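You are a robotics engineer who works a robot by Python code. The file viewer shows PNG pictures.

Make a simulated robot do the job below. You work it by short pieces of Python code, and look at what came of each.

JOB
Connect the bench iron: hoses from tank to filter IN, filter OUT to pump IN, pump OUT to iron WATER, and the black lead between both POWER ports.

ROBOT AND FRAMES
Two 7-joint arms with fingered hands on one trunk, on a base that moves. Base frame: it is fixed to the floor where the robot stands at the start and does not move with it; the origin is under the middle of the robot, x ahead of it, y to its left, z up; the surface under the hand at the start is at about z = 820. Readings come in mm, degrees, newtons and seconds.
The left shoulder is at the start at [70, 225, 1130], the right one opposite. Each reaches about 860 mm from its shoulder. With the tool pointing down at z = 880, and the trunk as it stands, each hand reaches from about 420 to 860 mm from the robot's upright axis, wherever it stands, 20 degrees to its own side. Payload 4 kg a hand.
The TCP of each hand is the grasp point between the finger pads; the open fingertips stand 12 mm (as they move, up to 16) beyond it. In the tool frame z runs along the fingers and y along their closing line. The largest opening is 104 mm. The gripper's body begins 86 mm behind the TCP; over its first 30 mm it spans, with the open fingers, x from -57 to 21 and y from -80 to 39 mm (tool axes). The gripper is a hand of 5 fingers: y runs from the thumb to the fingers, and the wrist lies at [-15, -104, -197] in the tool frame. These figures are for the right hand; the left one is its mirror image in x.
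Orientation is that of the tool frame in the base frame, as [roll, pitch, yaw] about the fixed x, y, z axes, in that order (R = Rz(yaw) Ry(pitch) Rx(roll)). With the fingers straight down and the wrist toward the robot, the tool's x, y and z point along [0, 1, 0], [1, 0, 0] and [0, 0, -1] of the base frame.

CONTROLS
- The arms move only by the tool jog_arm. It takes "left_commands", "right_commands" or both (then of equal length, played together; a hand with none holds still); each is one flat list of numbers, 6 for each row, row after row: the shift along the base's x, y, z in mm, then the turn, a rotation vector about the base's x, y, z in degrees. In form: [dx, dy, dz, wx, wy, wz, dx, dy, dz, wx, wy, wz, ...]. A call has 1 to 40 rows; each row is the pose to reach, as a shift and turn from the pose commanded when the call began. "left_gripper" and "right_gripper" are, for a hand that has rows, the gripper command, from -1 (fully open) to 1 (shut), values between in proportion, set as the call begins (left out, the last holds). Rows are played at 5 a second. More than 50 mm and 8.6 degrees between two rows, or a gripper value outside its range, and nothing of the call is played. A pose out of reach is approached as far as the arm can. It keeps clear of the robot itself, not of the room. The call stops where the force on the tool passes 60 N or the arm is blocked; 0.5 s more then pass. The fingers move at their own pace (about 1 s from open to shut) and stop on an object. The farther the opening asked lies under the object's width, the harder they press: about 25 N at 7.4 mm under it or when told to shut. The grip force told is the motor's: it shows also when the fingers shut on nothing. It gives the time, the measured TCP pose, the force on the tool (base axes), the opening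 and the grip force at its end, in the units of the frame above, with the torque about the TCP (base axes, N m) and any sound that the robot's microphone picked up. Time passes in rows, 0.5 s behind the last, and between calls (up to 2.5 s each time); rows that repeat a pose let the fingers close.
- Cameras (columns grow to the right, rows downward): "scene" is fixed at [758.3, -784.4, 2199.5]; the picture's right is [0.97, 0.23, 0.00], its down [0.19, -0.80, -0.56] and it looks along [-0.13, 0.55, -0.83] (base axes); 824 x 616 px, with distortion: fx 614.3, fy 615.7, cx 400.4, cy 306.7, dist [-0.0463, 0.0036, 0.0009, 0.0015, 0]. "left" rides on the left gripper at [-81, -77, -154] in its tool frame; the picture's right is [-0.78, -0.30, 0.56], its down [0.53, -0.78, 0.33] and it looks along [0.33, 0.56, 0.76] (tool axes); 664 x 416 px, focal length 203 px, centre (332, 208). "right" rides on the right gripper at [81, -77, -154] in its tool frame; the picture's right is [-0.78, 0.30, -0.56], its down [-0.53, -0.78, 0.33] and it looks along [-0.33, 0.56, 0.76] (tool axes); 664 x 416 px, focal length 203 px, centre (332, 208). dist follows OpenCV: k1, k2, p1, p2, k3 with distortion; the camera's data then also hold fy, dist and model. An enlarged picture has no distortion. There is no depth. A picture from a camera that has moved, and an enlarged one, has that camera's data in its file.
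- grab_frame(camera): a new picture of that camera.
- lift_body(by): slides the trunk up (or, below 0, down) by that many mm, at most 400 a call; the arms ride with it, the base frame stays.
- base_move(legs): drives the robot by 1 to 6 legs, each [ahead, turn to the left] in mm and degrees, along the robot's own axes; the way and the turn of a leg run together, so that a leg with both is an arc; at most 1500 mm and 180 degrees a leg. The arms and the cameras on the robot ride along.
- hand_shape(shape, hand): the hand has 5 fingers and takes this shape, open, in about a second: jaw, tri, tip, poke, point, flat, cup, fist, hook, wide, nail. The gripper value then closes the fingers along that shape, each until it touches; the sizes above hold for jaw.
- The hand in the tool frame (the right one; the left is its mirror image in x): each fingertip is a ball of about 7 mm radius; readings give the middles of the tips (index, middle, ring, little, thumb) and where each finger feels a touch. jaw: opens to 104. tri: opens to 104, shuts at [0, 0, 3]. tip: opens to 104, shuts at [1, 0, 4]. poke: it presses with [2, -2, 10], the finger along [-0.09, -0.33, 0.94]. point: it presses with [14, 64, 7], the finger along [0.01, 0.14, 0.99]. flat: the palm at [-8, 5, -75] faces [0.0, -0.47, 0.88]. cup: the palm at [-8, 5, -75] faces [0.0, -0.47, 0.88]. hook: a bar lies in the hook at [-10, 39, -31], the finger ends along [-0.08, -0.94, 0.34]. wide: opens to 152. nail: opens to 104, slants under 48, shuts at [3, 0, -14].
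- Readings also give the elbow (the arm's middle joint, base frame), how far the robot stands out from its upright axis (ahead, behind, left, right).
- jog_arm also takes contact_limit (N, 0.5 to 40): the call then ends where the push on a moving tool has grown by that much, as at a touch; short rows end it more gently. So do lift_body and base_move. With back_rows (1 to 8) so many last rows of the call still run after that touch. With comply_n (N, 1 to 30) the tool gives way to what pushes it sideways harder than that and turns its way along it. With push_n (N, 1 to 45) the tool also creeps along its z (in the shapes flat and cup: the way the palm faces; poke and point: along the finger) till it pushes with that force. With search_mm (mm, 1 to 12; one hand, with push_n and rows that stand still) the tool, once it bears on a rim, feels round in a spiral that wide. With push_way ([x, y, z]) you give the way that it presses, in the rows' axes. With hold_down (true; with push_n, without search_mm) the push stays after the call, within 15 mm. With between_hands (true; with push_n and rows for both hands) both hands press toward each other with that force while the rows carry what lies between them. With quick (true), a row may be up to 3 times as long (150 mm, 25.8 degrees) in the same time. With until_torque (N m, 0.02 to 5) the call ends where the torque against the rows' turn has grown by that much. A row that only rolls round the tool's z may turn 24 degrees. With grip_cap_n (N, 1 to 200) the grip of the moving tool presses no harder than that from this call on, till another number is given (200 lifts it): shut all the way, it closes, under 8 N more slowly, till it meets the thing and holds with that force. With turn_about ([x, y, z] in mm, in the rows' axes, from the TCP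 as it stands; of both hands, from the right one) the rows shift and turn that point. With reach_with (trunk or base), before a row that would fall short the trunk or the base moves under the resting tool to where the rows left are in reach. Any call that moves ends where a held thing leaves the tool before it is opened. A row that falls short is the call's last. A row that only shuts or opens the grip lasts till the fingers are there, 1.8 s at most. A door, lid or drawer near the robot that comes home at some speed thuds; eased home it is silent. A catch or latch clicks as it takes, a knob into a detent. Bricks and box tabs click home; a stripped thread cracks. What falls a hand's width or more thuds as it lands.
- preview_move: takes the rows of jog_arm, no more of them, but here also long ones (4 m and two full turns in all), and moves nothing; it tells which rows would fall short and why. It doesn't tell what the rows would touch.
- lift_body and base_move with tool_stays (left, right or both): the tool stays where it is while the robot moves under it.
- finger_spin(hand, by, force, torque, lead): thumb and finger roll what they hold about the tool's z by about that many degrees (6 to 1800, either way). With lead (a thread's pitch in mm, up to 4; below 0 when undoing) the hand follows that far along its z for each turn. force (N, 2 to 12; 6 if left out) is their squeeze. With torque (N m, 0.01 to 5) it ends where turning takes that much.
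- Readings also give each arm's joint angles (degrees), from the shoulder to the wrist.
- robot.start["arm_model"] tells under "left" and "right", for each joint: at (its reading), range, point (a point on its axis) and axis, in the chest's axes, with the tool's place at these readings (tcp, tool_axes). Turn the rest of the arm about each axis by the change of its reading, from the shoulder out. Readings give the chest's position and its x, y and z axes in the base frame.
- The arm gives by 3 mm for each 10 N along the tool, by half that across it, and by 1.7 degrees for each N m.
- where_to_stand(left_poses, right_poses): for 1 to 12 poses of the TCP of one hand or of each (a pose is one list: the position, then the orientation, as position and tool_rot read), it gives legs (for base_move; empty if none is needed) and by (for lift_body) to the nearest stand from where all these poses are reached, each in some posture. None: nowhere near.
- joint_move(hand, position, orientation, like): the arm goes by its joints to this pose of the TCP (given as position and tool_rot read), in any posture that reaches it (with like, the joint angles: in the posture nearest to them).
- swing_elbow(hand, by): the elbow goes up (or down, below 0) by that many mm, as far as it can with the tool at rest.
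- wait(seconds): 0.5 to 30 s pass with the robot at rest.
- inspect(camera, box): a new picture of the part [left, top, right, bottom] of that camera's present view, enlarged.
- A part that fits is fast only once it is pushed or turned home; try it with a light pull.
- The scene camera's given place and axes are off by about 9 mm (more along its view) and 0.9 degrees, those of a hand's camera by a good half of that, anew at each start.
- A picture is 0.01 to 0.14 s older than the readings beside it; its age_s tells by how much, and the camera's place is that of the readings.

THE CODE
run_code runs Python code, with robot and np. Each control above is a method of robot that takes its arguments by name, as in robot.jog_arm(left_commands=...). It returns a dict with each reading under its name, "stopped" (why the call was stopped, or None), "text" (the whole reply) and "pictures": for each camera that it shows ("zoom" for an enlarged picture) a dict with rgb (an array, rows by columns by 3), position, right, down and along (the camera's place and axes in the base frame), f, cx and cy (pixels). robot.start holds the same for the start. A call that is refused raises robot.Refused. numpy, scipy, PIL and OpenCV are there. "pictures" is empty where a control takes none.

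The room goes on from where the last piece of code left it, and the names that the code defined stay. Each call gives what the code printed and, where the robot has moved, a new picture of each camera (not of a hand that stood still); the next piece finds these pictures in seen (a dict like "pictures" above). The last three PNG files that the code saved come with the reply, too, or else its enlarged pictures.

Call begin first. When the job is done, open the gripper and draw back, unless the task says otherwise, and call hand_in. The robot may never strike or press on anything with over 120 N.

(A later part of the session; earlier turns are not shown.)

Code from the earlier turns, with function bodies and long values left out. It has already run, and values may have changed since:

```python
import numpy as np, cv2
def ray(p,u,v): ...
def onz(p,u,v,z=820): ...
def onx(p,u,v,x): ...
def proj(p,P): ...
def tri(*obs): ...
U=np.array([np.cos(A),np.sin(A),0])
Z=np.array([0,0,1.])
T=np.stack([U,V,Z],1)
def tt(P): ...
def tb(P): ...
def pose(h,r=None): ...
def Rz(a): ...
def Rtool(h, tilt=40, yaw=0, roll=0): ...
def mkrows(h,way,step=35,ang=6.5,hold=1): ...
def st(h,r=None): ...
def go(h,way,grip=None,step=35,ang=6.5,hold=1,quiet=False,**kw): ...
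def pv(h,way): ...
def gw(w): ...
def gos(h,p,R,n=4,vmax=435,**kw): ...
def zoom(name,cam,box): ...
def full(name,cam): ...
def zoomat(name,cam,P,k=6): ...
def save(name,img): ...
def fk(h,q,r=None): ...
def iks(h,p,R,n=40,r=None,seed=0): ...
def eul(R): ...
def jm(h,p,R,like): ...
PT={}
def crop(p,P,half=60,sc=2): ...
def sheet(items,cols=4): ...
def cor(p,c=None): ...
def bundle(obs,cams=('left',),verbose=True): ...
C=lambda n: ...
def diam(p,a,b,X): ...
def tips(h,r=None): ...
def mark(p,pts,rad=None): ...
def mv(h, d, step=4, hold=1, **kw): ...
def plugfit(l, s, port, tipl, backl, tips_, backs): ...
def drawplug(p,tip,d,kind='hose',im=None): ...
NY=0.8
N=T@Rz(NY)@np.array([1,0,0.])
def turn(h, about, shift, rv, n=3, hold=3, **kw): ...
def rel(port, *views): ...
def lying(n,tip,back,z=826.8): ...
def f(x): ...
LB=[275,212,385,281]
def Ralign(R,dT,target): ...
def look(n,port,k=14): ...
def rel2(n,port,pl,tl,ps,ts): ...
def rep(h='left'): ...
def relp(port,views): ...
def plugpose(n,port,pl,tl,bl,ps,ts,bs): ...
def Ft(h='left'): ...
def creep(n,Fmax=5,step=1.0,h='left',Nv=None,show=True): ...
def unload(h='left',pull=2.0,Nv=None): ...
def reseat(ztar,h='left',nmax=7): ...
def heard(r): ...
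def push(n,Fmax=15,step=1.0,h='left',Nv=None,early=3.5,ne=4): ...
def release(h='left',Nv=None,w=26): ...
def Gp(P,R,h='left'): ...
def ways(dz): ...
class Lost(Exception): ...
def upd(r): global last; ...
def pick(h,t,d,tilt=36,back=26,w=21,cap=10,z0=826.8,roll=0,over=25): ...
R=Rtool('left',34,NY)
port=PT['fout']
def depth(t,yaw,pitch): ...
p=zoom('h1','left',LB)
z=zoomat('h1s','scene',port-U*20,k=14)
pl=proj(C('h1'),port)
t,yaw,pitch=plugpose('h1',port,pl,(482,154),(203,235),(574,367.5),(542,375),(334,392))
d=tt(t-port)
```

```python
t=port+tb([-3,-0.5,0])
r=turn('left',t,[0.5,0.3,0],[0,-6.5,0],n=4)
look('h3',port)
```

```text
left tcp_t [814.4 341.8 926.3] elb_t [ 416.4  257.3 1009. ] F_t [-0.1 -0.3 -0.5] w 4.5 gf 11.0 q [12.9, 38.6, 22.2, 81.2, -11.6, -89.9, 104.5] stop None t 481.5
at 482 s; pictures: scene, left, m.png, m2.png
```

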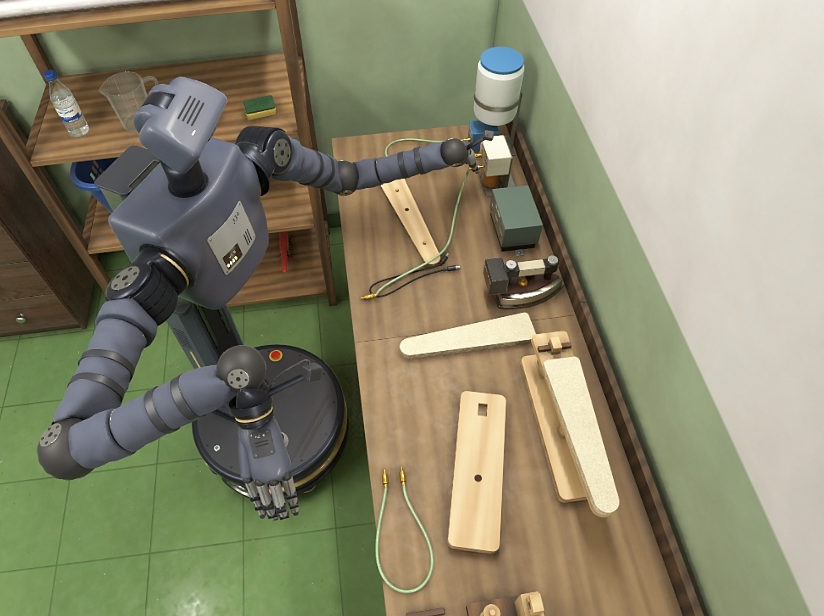

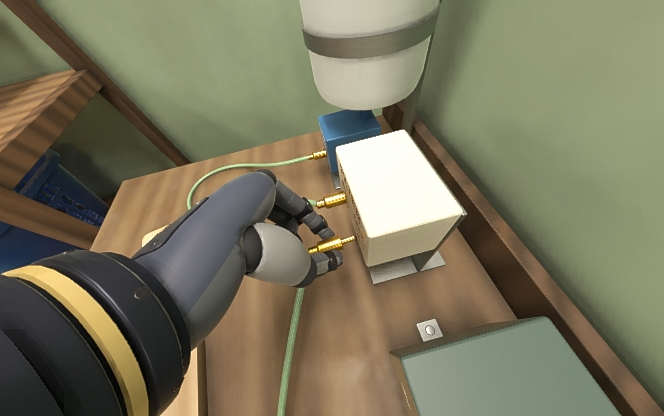

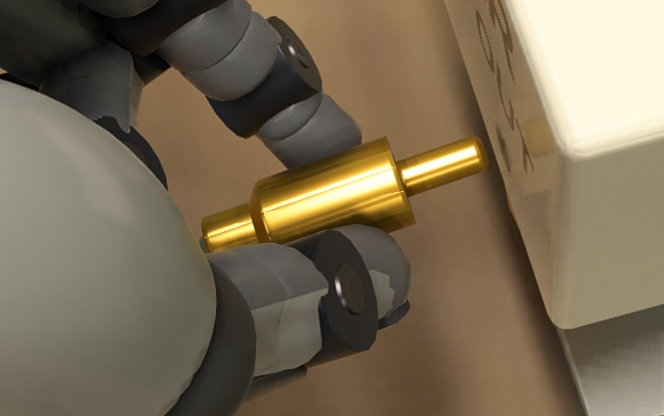

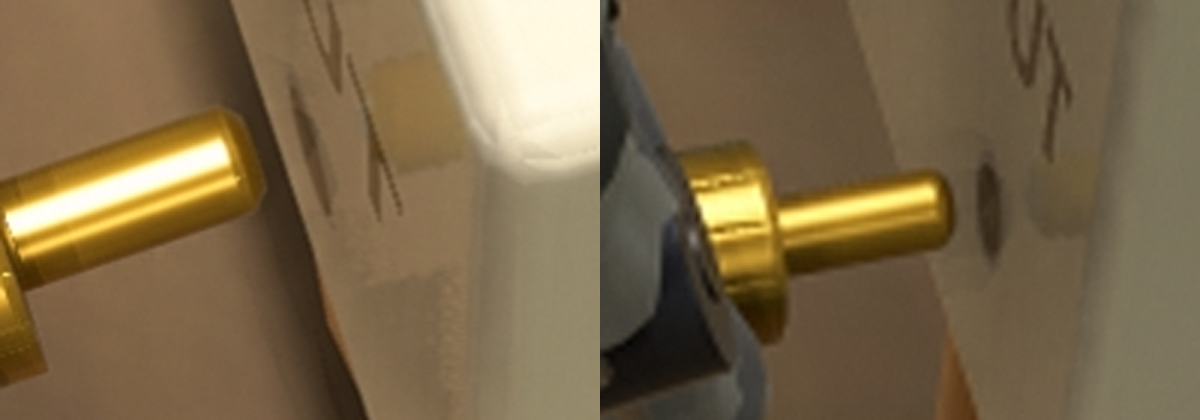

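```python
d=rel2('h3',port,(310,147),(251,156),(990,213),(953,208))
r=mv('left',[0.5,-d[1]*.9,-d[2]*.9],step=0.5,hold=2)
r=mv('left',tt(N)*(-d[0]+1.2),step=0.6,hold=3,contact_limit=2.5)
look('h4',port)
```

```text
tip-port [-3.1 -0.3  1.1] [0.2, 0.2]
left tcp_t [815.2 341.5 924.9] elb_t [ 418.4  253.7 1012.1] F_t [ 0.  -0.4 -0.1] w 4.5 gf 11.1 q [13.1, 38.7, 22.1, 80.7, -11.6, -89.5, 104.5] stop None t 482.6
left tcp_t [818.6 341.6 925.6] elb_t [ 424.9  254.3 1016.9] F_t [-0.5 -0.6  0.1] w 4.5 gf 11.0 q [14.0, 38.8, 21.6, 79.6, -11.8, -89.1, 104.5] stop None t 485.0
at 485 s; pictures: scene, left, m.png, m2.png
```

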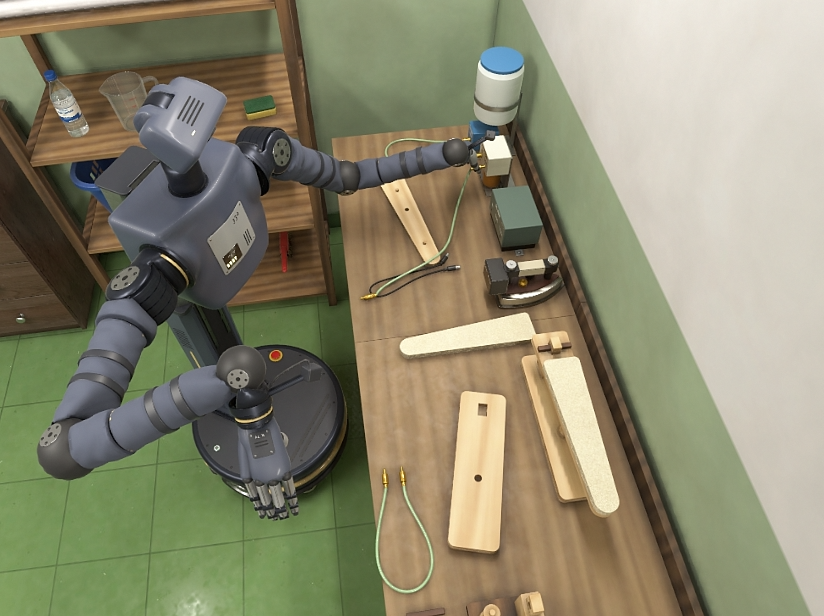

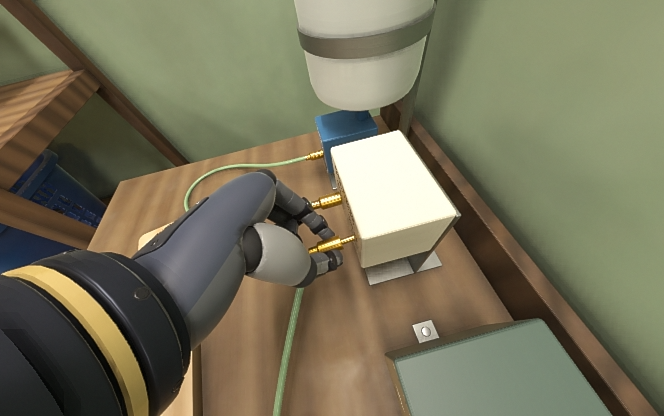

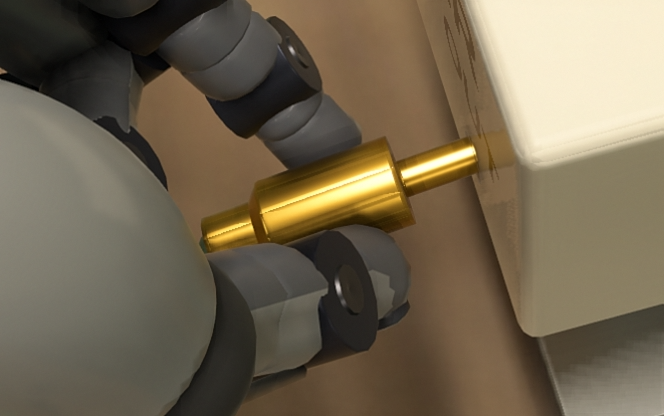

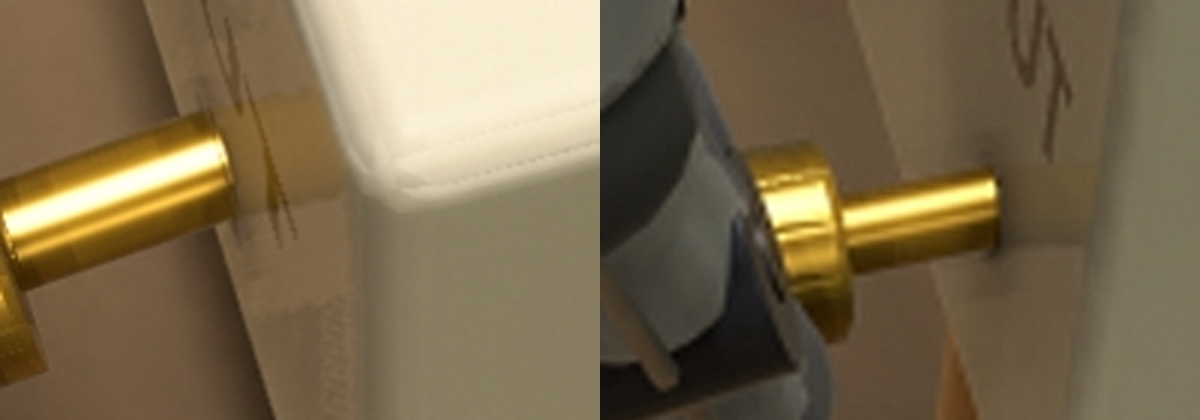

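```python
r=turn('left',port+N*1.5,[0.7,0,-0.2],[0,5.5,0],n=6,hold=2)
snap=push(26,ne=2);print(snap)
z=zoomat('tmp','scene',port-U*20,k=14);save('m2',z['rgb'])
```

```text
left tcp_t [819. 342. 928.] elb_t [ 438.6  250.5 1024.7] F_t [-0.3 -0.7 -0.4] w 4.5 gf 11.2 q [18.0, 40.2, 19.7, 75.8, -10.9, -92.6, 100.8] stop None t 486.7
0 [ 1.6 -1.5 -1.1] F [-1.8 -0.6 -0.8] w 4.5 gf 10.9  
1 [ 2.4 -0.5  0.1] F [-1.9 -0.9 -0.1] w 5.3 gf 10.9  
2 [ 4.  -0.1  0.4] F [-1.9 -0.7 -0.2] w 5.1 gf 11.4  
3 [3.8 0.4 0.4] F [-2.4 -0.2  0.3] w 4.3 gf 24.7  
4 [4.2 0.7 0.2] F [-3.6 -0.7 -0.1] w 4.4 gf 25.2  
5 [5.1 0.4 0.3] F [-2.7 -0.4  0.2] w 4.4 gf 24.7  
6 [ 5.9  0.8 -0.1] F [-3.9 -0.7  0.2] w 4.4 gf 25.2  
7 [6.3 0.5 0. ] F [-4.3 -0.2 -0.6] w 4.4 gf 25.1  
8 [ 8.1 -0.1 -0.5] F [-5.3 -1.1 -0.7] w 4.4 gf 24.7  
9 [ 8.6 -0.2 -0.3] F [-6.1 -0.6 -0.5] w 3.9 gf 25.1  
10 [ 9.2 -0.1 -1.8] F [-7.3 -1.   0.5] w 3.9 gf 25.7  
11 [ 8.2 -0.7  0. ] F [-9.  -0.5 -0.2] w 3.9 gf 25.0  
12 [ 8.3 -1.   0. ] F [-9.9 -1.6 -0.2] w 3.9 gf 25.7  
13 [ 9.1 -0.8 -0.4] F [-11.   -1.8  -0.2] w 3.9 gf 25.1  
14 [ 9.6 -0.7 -0.4] F [-12.4  -0.9  -0.4] w 3.9 gf 25.2  
15 [13.6 -0.7 -0.7] F [-9.2 -1.2  0.2] w 3.9 gf 25.1  ['heard: snap']
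16 [14.1 -0.7 -0.7] F [-8.9 -0.3 -0.8] w 3.9 gf 25.7  
17 [13.2  0.1 -0.6] F [-10.4  -0.9  -0.4] w 3.9 gf 24.6  
18 [13.5  0.1 -0.5] F [-11.7  -1.1  -0.3] w 3.9 gf 25.2  
True
at 505 s; pictures: scene, left, m0.png, m2.png
```

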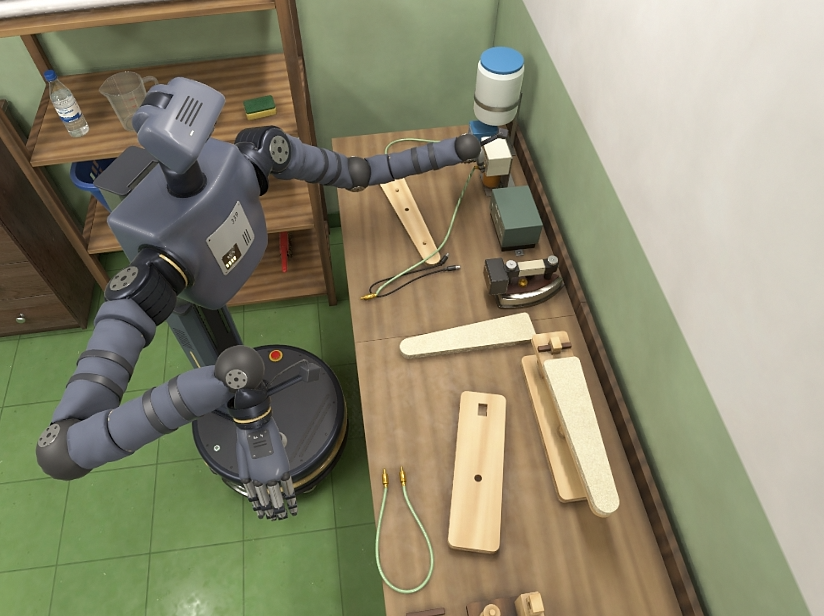

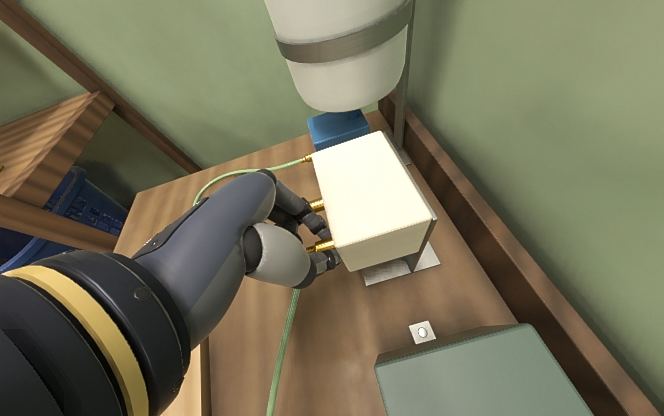

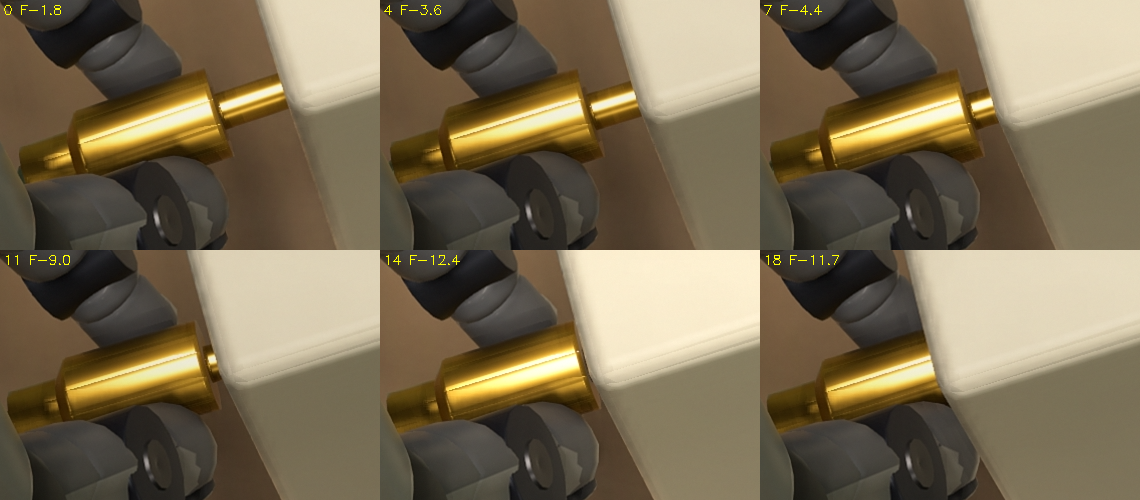

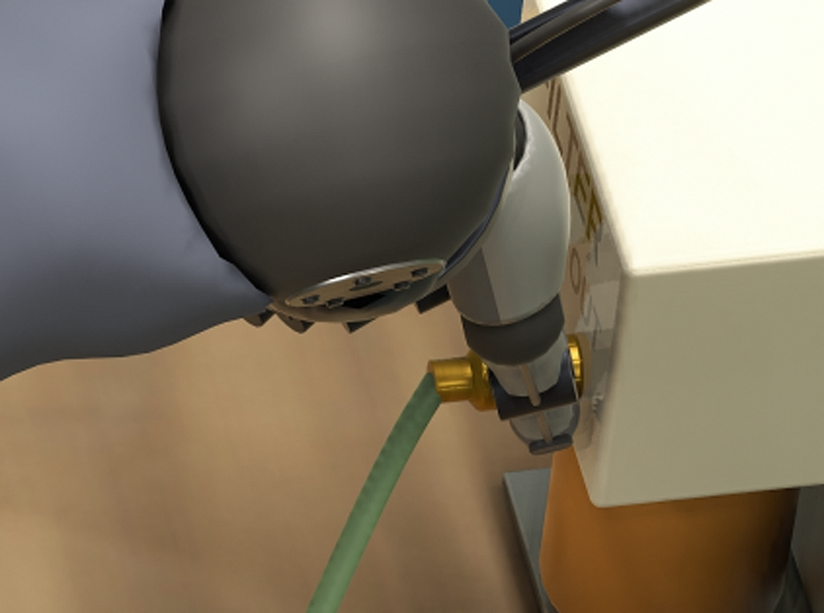

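```python
release(w=23)
r=go('left',[(tb([740,300,990]),Rtool('left',20,-20)),(tb([600,130,930]),Rtool('left',10,-100)),(tb([480,10,885]),Rtool('left',0,-175))],hold=2)
z=zoomat('tmp','scene',tb([650,150,850]),k=2.8);save('m2',z['rgb'])
p=zoomat('q1','left',tb([450,-10,827]),k=4);save('m',p['rgb'])
```

```text
[-0.4 -0.1 -0.1] [-8.9  0.  -1.1] 
[-0.8 -1.  -0.4] [-5.8  1.  -0.2] 
[-0.6 -0.2 -0.6] [-2.  -0.2 -0.6] 
[-1.1 -0.7  0. ] [2.6 0.9 0.4] 
left tcp_t [810.6 342.  966.5] elb_t [ 443.3  260.5 1035.7] F_t [ 0.5 -0.3 -0.9] w 23.3 gf 0.0 q [18.2, 42.4, 20.5, 81.4, -9.4, -98.9, 98.2] stop None t 513.6
left tcp_t [479.1  11.2 885.3] elb_t [ 339.1  390.  1096. ] F_t [-0.3 -0.1  0. ] w 23.3 gf 0.0 q [-28.4, 59.1, 4.1, 132.3, 66.5, -55.4, -24.9] stop None t 520.1
at 520 s; pictures: scene, left, m2.png, m.png
```

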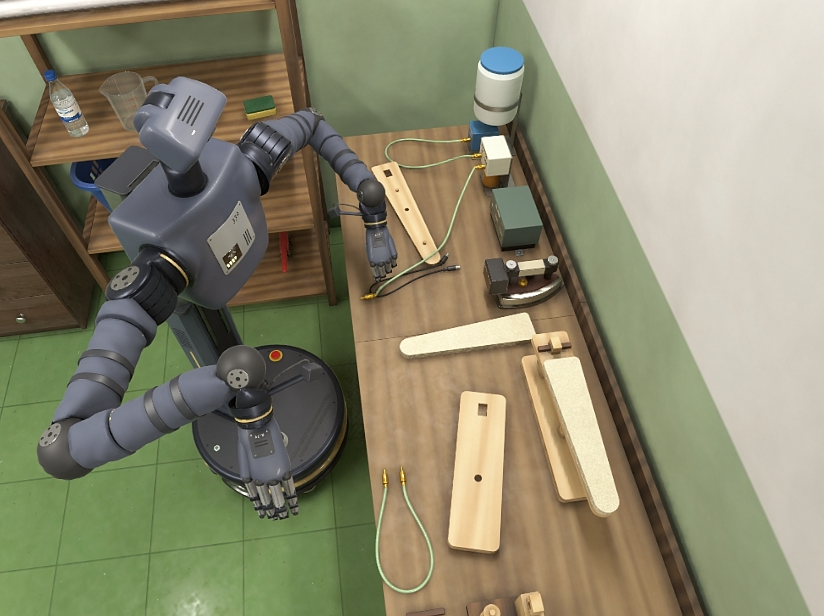

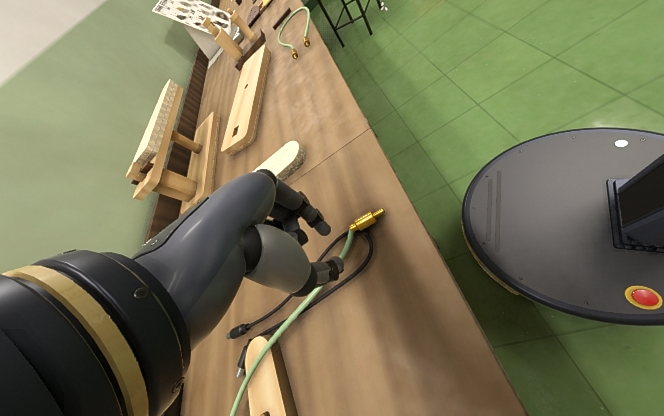

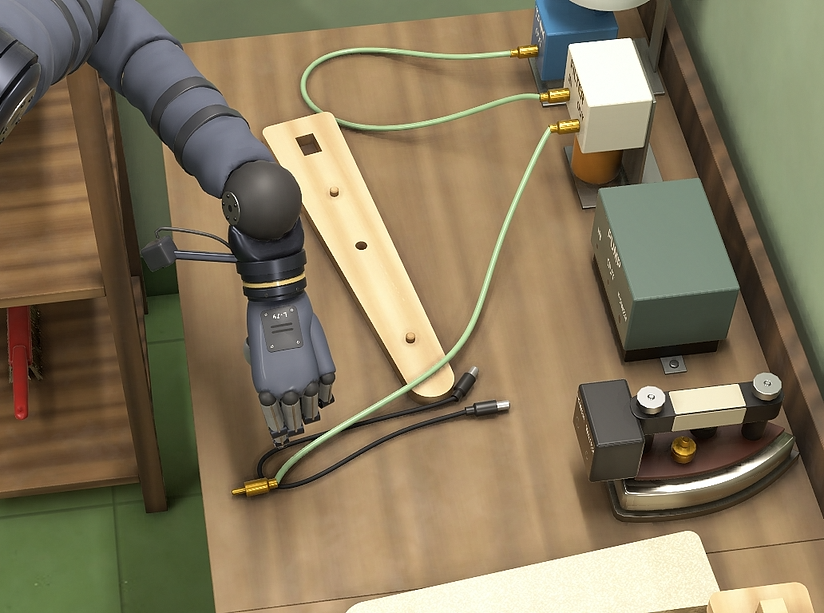

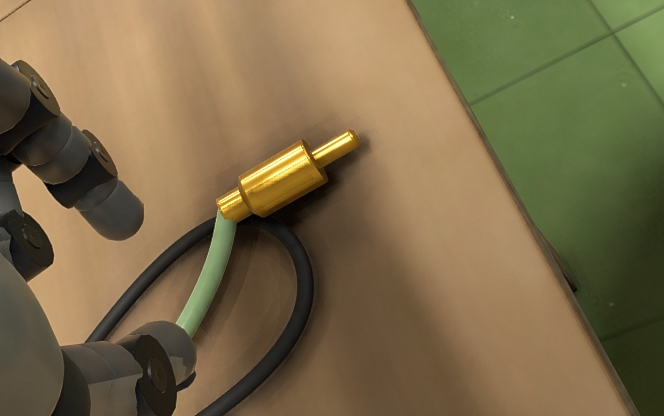

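```python
z=zoomat('q1s','scene',tb([450,-10,827]),k=12);save('m0',z['rgb'])
t,d,yaw=lying('q1',(354,139),(221,210))
print([tt(onz(C('q1'),*uv,822)) for uv in [(262,222),(290,238),(306,280)]])
R=Rtool('left',30,yaw);q=pv('left',[(t-d*26+Z*10,R)])
r=go('left',[(t-d*26+Z*35,R)],hold=3)
p=zoomat('q2','left',t-d*20,k=5);save('m',drawplug(p,t,d))
```

```text
tip [432.6 -23.7 826.8] len 46.92198624699704 yaw -178.01029976716333
[array([469.6, -14.6, 822. ]), array([462.7,  -6. , 822. ]), array([462.3,   7.8, 822. ])]
every row is in reach
left fingertips at the last pose, as now bent (base frame): [[443.0, 125.0, 834.0], [463.0, 159.0, 874.0], [480.0, 169.0, 873.0], [491.0, 175.0, 873.0], [428.0, 161.0, 835.0]]
left tcp_t [461.3 -23.7 862.1] elb_t [ 382.4  334.4 1048.2] F_t [ 0.3 -0.  -0.2] w 23.3 gf 0.1 q [-4.0, 52.3, -14.2, 110.6, 92.3, -71.4, -30.0] stop None t 521.9
at 522 s; pictures: scene, left, m0.png, m.png
```

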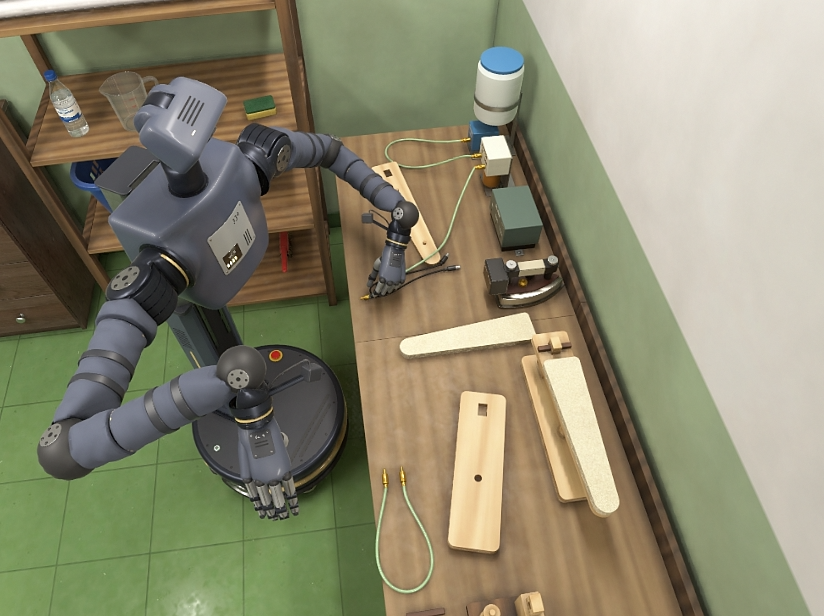

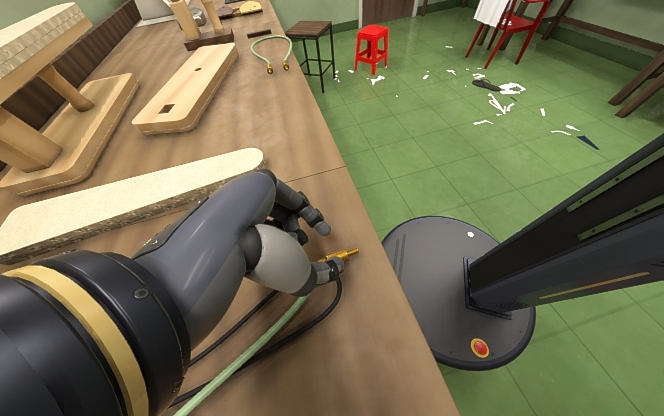

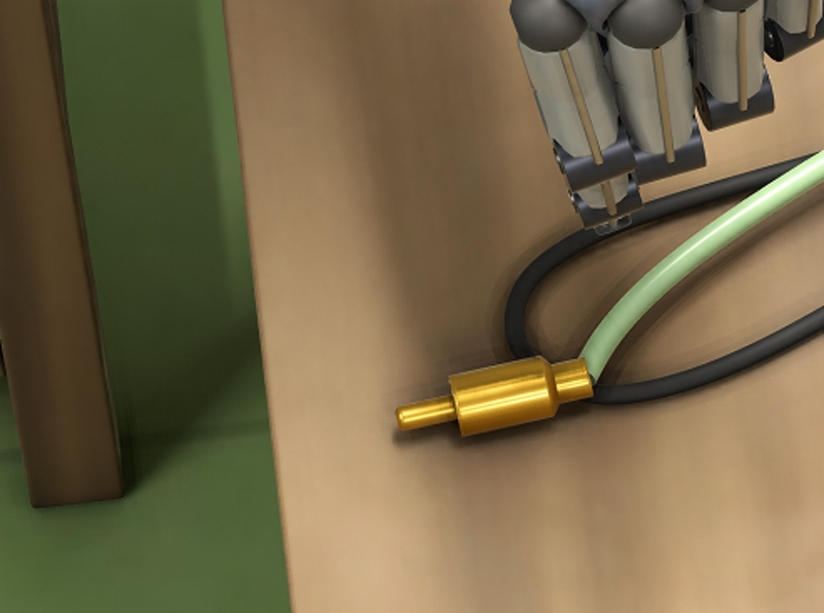

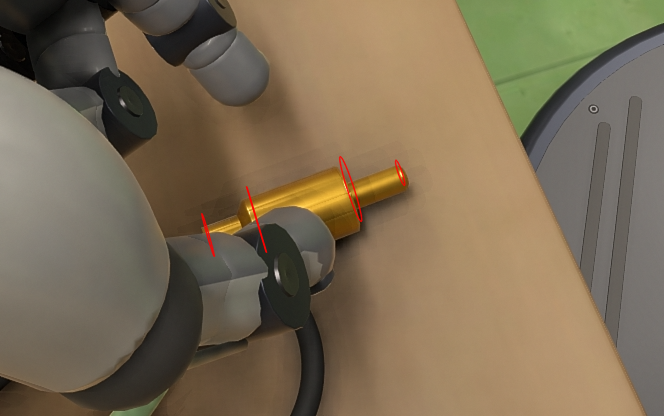

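```python
t,d,yaw=lying('q2',(405,176),(205,240))
r=pick('left',t,d,tilt=30,cap=10,back=24.8,over=20)
r=mv('left',[0,0,20],step=4,hold=2);rep()
p=zoom('h0','left',LB);save('m',p['rgb'])
way=[(tb([480,20,900]),Rtool('left',25,205)),(tb([540,110,960]),Rtool('left',22,260)),(tb([640,190,1000]),Rtool('left',25,320)),(tb([760,225,985]),Rtool('left',30,360,-6))]
q=pv('left',way)
```

```text
tip [432.5 -22.6 826.8] len 45.954157466849004 yaw -178.22344788947507
G [457.3 -21.8 826.8] [array([457.8, -40.2, 829.5]), array([456.4,  -4. , 831.1])]
   tips [0.4, 17.1, 4.3] [-0.5, -19.1, 3.1] touch [] z [np.float64(829.5), np.float64(831.1)]
left tcp_t [458.1 -25.1 834. ] elb_t [ 377.8  325.5 1039.2] F_t [-0.2  0.7  2.9] w 6.4 gf 3.5 q [-4.6, 50.2, -16.0, 106.9, 90.8, -70.1, -33.7] stop None t 529.1
   tips [-0.6, 11.6, 4.5] [0.0, -12.8, 3.0] touch [(0, [-0.8, 7.1, 4.3]), (4, [-0.5, -7.2, 3.5])] z [np.float64(830.4), np.float64(831.4)]
left tcp_t [458.3 -25.3 834.1] elb_t [ 377.8  325.5 1039.2] F_t [-0.   0.2  3.1] w 4.3 gf 10.4 q [-4.6, 50.2, -16.0, 106.9, 90.8, -70.1, -33.8] stop None t 530.3
   tips [-1.3, 10.6, 5.9] [-0.5, -13.6, 2.6] touch [(0, [-1.4, 7.5, 5.3]), (4, [-0.2, -7.4, 4.7])] z [np.float64(829.6), np.float64(832.1)]
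left tcp_t [458.8 -23.8 852.2] elb_t [ 378.5  332.4 1048.1] F_t [ 0.3  0.2 -0.1] w 4.2 gf 10.2 q [-4.7, 51.8, -14.7, 109.8, 91.8, -70.7, -31.2] stop None t 531.8
   tips [-1.3, 10.6, 5.9] [-0.9, -12.1, 2.7] touch [(0, [-0.9, 7.0, 4.8]), (4, [0.4, -7.1, 4.6])] z [np.float64(847.7), np.float64(850.3)]
every row is in reach
left fingertips at the last pose, as now bent (base frame): [[625.0, 496.0, 980.0], [591.0, 474.0, 1031.0], [576.0, 464.0, 1029.0], [564.0, 460.0, 1027.0], [632.0, 474.0, 984.0]]
at 532 s; pictures: scene, left, m.png
```

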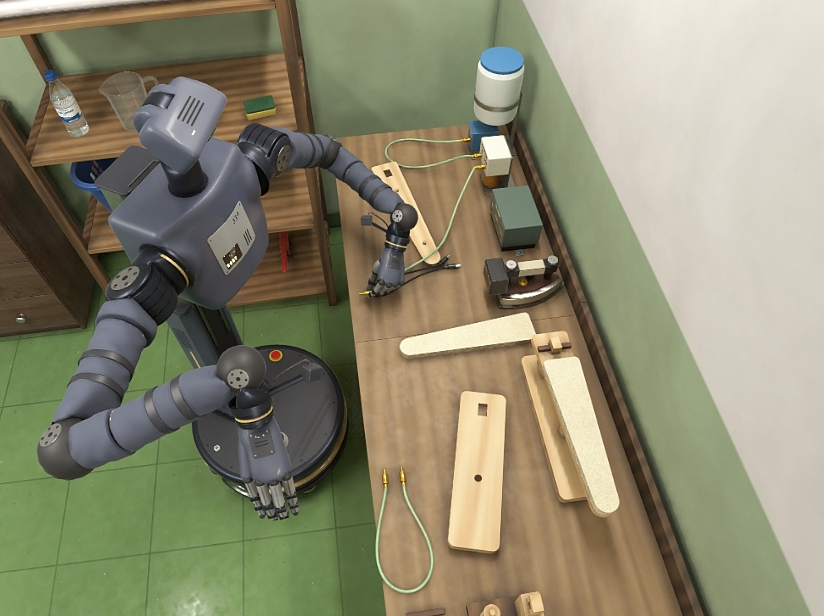

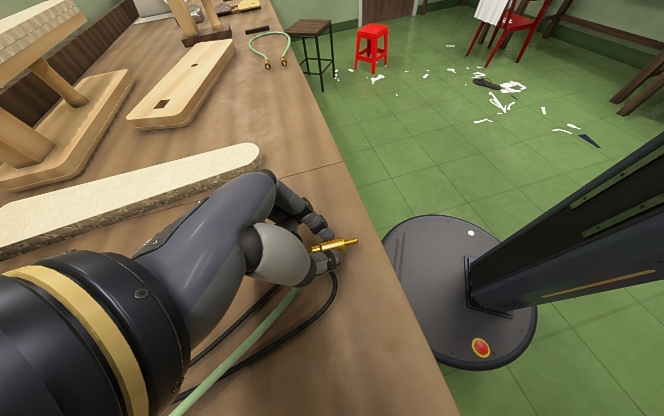

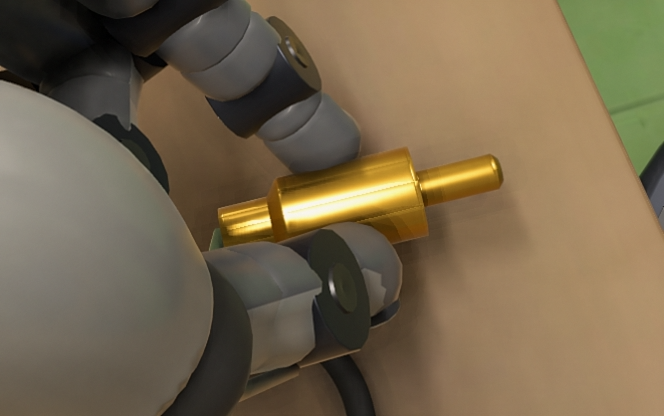

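```python
r=mv('left',[0,0,0],hold=2,grip=1,grip_cap_n=8,quiet=True)
way=[(tb([460,40,900]),Rtool('left',25,205)),(tb([500,190,960]),Rtool('left',22,255))]
q=pv('left',way)
r=go('left',way,step=12,ang=3.5);rep()
p=zoom('h0','left',LB);save('m',p['rgb'])
z=zoomat('tmp','scene',tb([650,200,870]),k=2.8);save('m2',z['rgb'])
```

```text
every row is in reach
left fingertips at the last pose, as now bent (base frame): [[408.0, 357.0, 956.0], [391.0, 388.0, 1011.0], [386.0, 405.0, 1011.0], [385.0, 418.0, 1011.0], [385.0, 357.0, 957.0]]
left tcp_t [499.1 191.4 960.4] elb_t [ 125.9  343.5 1050.9] F_t [-0.1  0.3 -0.8] w 3.0 gf 7.9 q [-49.4, 21.0, 61.2, 134.8, 76.0, -71.4, 4.0] stop None t 537.4
   tips [-1.3, 10.6, 5.9] [0.6, -13.1, 4.7] touch [(0, [-0.8, 7.5, 4.7]), (4, [1.1, -7.0, 4.8])] z [np.float64(955.4), np.float64(955.8)]
at 537 s; pictures: scene, left, m.png, m2.png
```

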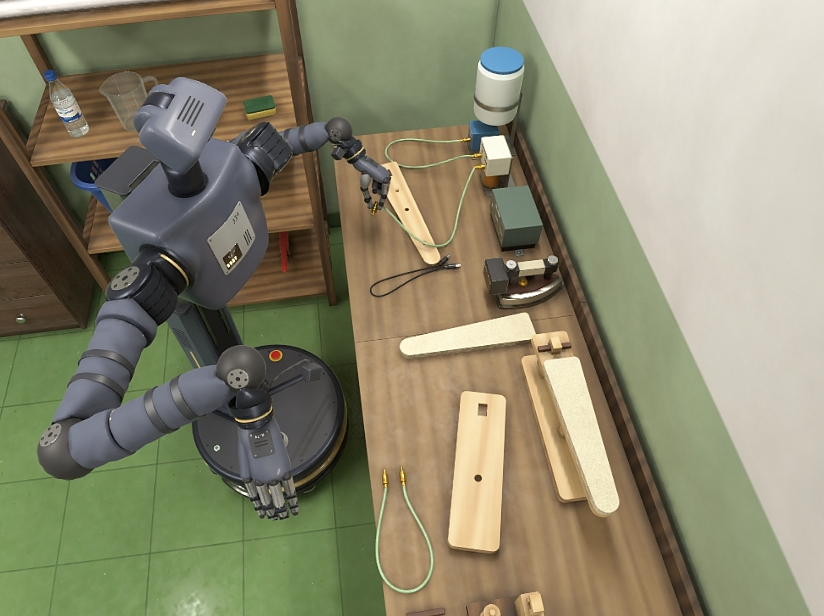

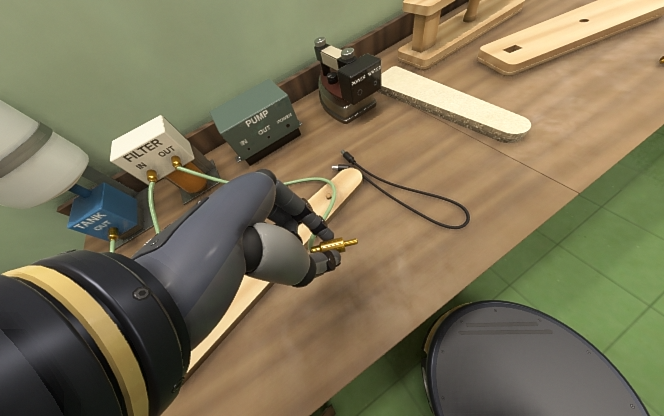

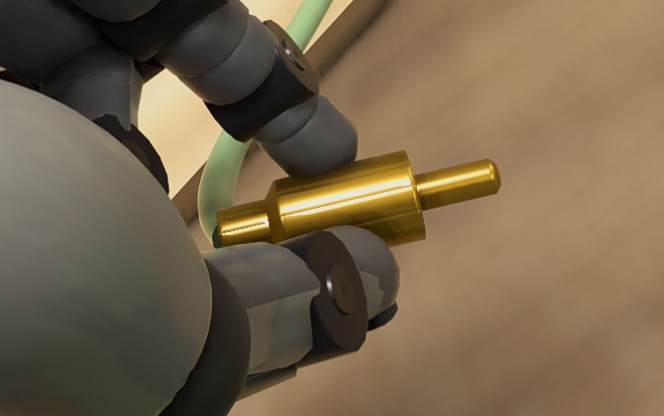

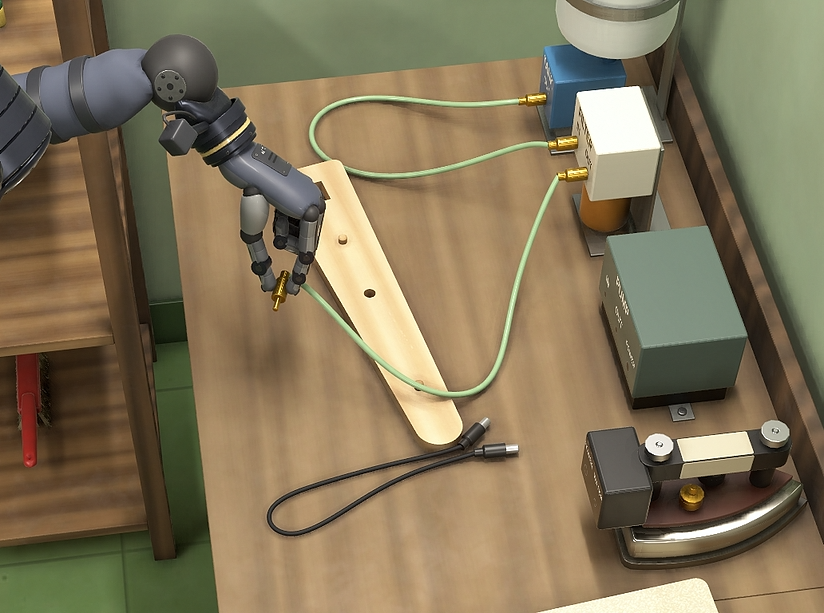

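```python
z=zoomat('bs','scene',tb([570,300,834]),k=8);save('m2',z['rgb'])
p=zoomat('bl','left',tb([565,300,834]),k=3);save('m',p['rgb'])
```

```text
at 537 s; pictures: m2.png, m.png
```

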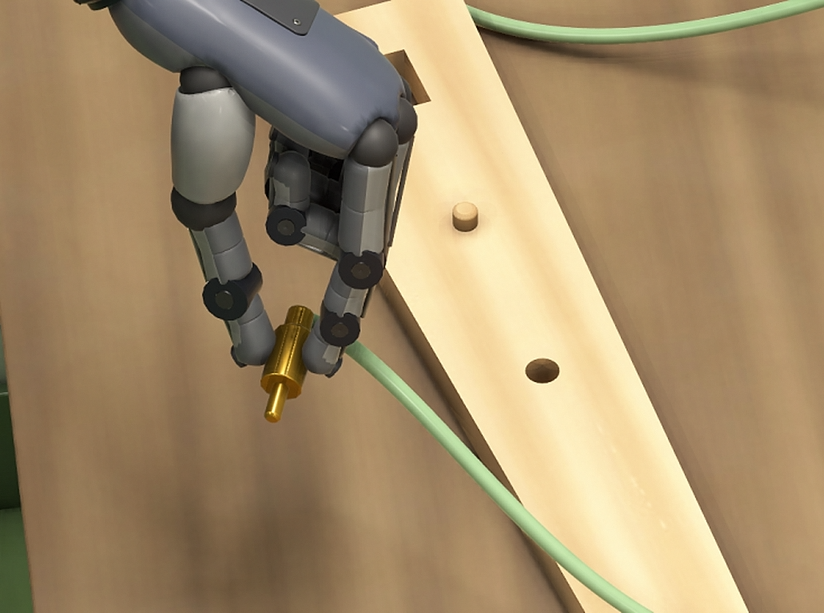

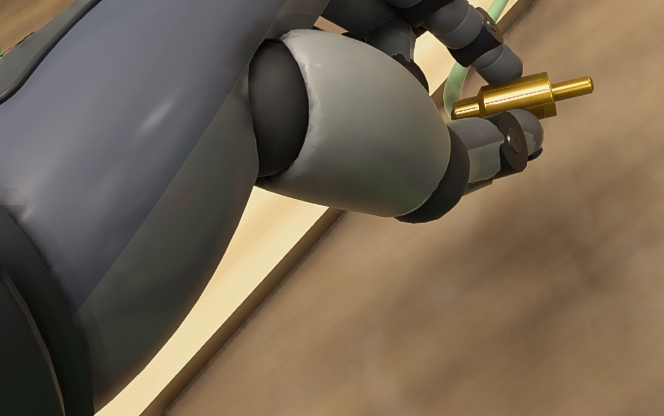

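```python
import inspect as _i
names="ray onz onx proj tri tt tb Rtool pose st rep tips Ft gw go gos pv mv turn jm Gp upd zoom full zoomat shots C save sheet mark drawplug lying pick reseat rel rel2 relp plugpose depth look creep push unload release".split()
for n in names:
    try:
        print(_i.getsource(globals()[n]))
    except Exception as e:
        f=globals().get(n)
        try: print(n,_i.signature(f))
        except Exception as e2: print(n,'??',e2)
print(st('left'))
```

```text
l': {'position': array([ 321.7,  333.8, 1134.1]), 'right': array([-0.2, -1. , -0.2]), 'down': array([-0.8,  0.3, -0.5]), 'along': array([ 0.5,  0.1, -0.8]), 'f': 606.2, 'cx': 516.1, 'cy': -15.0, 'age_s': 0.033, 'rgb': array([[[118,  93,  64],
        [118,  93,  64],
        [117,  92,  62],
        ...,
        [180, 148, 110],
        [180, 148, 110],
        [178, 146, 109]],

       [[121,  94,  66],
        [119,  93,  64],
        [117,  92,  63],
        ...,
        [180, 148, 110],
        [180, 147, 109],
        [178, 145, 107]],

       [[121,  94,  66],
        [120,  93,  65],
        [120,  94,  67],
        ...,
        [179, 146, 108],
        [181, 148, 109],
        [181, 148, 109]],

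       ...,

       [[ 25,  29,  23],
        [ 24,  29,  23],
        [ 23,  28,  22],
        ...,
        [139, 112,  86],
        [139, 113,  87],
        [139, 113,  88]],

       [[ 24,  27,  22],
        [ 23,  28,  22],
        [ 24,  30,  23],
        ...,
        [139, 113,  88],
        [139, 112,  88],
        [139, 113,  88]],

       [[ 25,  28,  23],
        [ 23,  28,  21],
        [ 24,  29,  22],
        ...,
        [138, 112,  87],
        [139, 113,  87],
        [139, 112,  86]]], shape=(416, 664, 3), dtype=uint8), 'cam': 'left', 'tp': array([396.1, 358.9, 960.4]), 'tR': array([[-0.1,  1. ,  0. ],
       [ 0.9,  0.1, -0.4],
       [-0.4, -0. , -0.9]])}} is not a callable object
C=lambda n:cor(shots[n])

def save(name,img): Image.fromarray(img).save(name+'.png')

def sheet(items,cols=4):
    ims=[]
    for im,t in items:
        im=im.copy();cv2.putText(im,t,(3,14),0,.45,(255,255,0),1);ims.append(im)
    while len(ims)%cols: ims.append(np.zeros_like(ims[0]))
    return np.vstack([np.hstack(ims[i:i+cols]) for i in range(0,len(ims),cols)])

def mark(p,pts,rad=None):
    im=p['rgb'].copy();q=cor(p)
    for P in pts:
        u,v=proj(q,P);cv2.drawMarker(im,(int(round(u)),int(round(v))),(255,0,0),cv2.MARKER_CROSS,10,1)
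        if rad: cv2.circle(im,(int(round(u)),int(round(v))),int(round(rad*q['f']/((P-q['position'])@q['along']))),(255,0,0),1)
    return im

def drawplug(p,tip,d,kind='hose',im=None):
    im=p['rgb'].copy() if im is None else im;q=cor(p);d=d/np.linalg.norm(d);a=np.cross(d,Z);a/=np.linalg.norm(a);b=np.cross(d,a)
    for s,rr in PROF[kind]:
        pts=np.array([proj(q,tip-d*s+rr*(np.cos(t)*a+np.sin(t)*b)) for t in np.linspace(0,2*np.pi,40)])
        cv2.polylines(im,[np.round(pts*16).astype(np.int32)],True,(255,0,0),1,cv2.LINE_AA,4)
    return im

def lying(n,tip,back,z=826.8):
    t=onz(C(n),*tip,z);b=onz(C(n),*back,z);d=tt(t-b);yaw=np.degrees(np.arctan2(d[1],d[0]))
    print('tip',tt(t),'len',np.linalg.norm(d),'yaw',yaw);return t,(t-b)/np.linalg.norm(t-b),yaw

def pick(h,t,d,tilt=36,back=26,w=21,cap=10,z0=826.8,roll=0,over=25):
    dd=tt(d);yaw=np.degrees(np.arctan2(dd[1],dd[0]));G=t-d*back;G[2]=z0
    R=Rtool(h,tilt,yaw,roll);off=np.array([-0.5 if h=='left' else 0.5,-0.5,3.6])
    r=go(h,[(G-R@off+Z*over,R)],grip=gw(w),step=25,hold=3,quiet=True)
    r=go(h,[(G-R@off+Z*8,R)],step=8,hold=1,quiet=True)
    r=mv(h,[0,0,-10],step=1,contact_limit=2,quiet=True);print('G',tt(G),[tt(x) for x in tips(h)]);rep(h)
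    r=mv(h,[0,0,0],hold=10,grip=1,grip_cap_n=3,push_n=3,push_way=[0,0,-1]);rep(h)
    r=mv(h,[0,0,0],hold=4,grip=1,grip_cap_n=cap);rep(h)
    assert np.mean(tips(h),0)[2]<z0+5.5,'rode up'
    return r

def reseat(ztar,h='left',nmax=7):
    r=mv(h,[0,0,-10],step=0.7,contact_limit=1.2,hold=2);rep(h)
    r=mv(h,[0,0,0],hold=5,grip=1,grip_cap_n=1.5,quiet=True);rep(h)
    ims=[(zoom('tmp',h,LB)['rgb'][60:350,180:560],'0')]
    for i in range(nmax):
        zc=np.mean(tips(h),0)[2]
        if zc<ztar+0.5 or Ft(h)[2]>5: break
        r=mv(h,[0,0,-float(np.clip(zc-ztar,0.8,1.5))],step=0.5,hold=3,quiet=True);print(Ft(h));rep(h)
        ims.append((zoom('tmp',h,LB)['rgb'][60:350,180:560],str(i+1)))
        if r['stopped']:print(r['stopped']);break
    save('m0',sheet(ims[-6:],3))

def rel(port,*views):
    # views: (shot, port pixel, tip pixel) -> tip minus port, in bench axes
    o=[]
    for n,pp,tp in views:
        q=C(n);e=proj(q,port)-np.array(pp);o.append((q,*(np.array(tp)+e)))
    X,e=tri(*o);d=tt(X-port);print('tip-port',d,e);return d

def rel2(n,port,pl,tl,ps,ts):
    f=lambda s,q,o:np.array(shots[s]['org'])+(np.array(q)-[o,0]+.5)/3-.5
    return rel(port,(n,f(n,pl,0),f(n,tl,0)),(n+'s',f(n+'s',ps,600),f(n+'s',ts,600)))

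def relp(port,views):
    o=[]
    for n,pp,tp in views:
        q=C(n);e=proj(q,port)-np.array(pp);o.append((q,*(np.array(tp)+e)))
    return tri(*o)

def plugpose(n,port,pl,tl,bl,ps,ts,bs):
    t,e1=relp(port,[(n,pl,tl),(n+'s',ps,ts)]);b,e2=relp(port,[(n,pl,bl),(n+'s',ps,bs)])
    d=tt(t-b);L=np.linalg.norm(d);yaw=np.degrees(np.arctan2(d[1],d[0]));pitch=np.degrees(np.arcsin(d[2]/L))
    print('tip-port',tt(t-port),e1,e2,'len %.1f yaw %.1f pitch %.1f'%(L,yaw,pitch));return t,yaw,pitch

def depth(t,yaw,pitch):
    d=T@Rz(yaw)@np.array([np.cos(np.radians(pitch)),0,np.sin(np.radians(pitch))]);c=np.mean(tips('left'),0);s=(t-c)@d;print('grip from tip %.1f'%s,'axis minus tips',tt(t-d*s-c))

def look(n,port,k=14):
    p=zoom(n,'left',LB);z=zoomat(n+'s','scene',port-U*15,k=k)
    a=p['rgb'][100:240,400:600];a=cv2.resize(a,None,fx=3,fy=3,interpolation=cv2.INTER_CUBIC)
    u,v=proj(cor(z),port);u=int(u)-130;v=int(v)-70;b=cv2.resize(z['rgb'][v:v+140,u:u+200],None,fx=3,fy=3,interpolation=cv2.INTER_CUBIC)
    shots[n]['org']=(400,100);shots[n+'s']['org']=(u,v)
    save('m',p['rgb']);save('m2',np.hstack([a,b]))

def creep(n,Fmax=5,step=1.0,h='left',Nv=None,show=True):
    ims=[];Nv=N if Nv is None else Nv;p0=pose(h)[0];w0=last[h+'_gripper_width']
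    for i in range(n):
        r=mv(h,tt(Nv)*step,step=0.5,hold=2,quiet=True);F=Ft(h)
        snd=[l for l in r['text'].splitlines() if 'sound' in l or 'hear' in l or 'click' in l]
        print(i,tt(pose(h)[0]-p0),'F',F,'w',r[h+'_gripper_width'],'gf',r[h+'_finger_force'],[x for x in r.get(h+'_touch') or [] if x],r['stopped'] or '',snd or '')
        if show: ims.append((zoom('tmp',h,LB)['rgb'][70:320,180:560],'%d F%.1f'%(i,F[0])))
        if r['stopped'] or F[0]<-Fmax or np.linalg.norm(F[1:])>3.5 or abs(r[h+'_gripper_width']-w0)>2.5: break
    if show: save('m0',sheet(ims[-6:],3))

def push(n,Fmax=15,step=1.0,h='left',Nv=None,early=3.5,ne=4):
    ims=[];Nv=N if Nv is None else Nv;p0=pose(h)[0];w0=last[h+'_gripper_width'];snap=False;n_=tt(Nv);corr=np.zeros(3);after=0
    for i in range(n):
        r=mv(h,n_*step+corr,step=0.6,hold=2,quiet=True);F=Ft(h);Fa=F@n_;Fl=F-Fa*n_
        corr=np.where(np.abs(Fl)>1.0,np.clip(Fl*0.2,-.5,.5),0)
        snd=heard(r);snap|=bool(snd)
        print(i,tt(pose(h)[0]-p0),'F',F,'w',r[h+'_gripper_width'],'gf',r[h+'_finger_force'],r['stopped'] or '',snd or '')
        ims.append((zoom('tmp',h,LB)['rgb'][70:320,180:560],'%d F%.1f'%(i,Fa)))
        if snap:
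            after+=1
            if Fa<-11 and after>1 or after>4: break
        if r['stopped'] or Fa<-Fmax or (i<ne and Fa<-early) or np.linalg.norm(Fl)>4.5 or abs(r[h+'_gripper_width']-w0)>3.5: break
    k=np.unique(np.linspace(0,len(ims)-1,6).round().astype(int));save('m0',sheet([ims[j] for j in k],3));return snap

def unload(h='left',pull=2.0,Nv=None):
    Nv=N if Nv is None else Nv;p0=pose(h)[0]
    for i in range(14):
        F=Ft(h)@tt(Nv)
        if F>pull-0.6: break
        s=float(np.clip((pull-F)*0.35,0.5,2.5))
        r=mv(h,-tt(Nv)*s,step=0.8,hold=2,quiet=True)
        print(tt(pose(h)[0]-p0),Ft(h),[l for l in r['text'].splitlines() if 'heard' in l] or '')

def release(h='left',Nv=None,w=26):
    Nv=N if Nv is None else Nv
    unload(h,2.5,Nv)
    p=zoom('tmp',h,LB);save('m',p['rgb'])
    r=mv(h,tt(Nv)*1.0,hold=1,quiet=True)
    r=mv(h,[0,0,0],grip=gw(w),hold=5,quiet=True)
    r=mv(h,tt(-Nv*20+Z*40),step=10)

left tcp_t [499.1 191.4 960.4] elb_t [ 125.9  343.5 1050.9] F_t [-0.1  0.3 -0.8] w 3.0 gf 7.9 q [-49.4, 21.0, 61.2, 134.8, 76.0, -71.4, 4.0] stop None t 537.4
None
at 537 s; pictures: none, as the robot has not moved
```

```python
rep('left')
p=full('f','scene');save('m',p['rgb'])
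p=zoom('f2','left',LB);save('m2',p['rgb'])
p=full('f3','left');save('m0',p['rgb'])
```

```text
   tips [-1.3, 10.6, 5.9] [0.6, -13.1, 4.7] touch [(0, [-0.8, 7.5, 4.7]), (4, [1.1, -7.0, 4.8])] z [np.float64(955.4), np.float64(955.8)]
at 537 s; pictures: m.png, m2.png, m0.png
```

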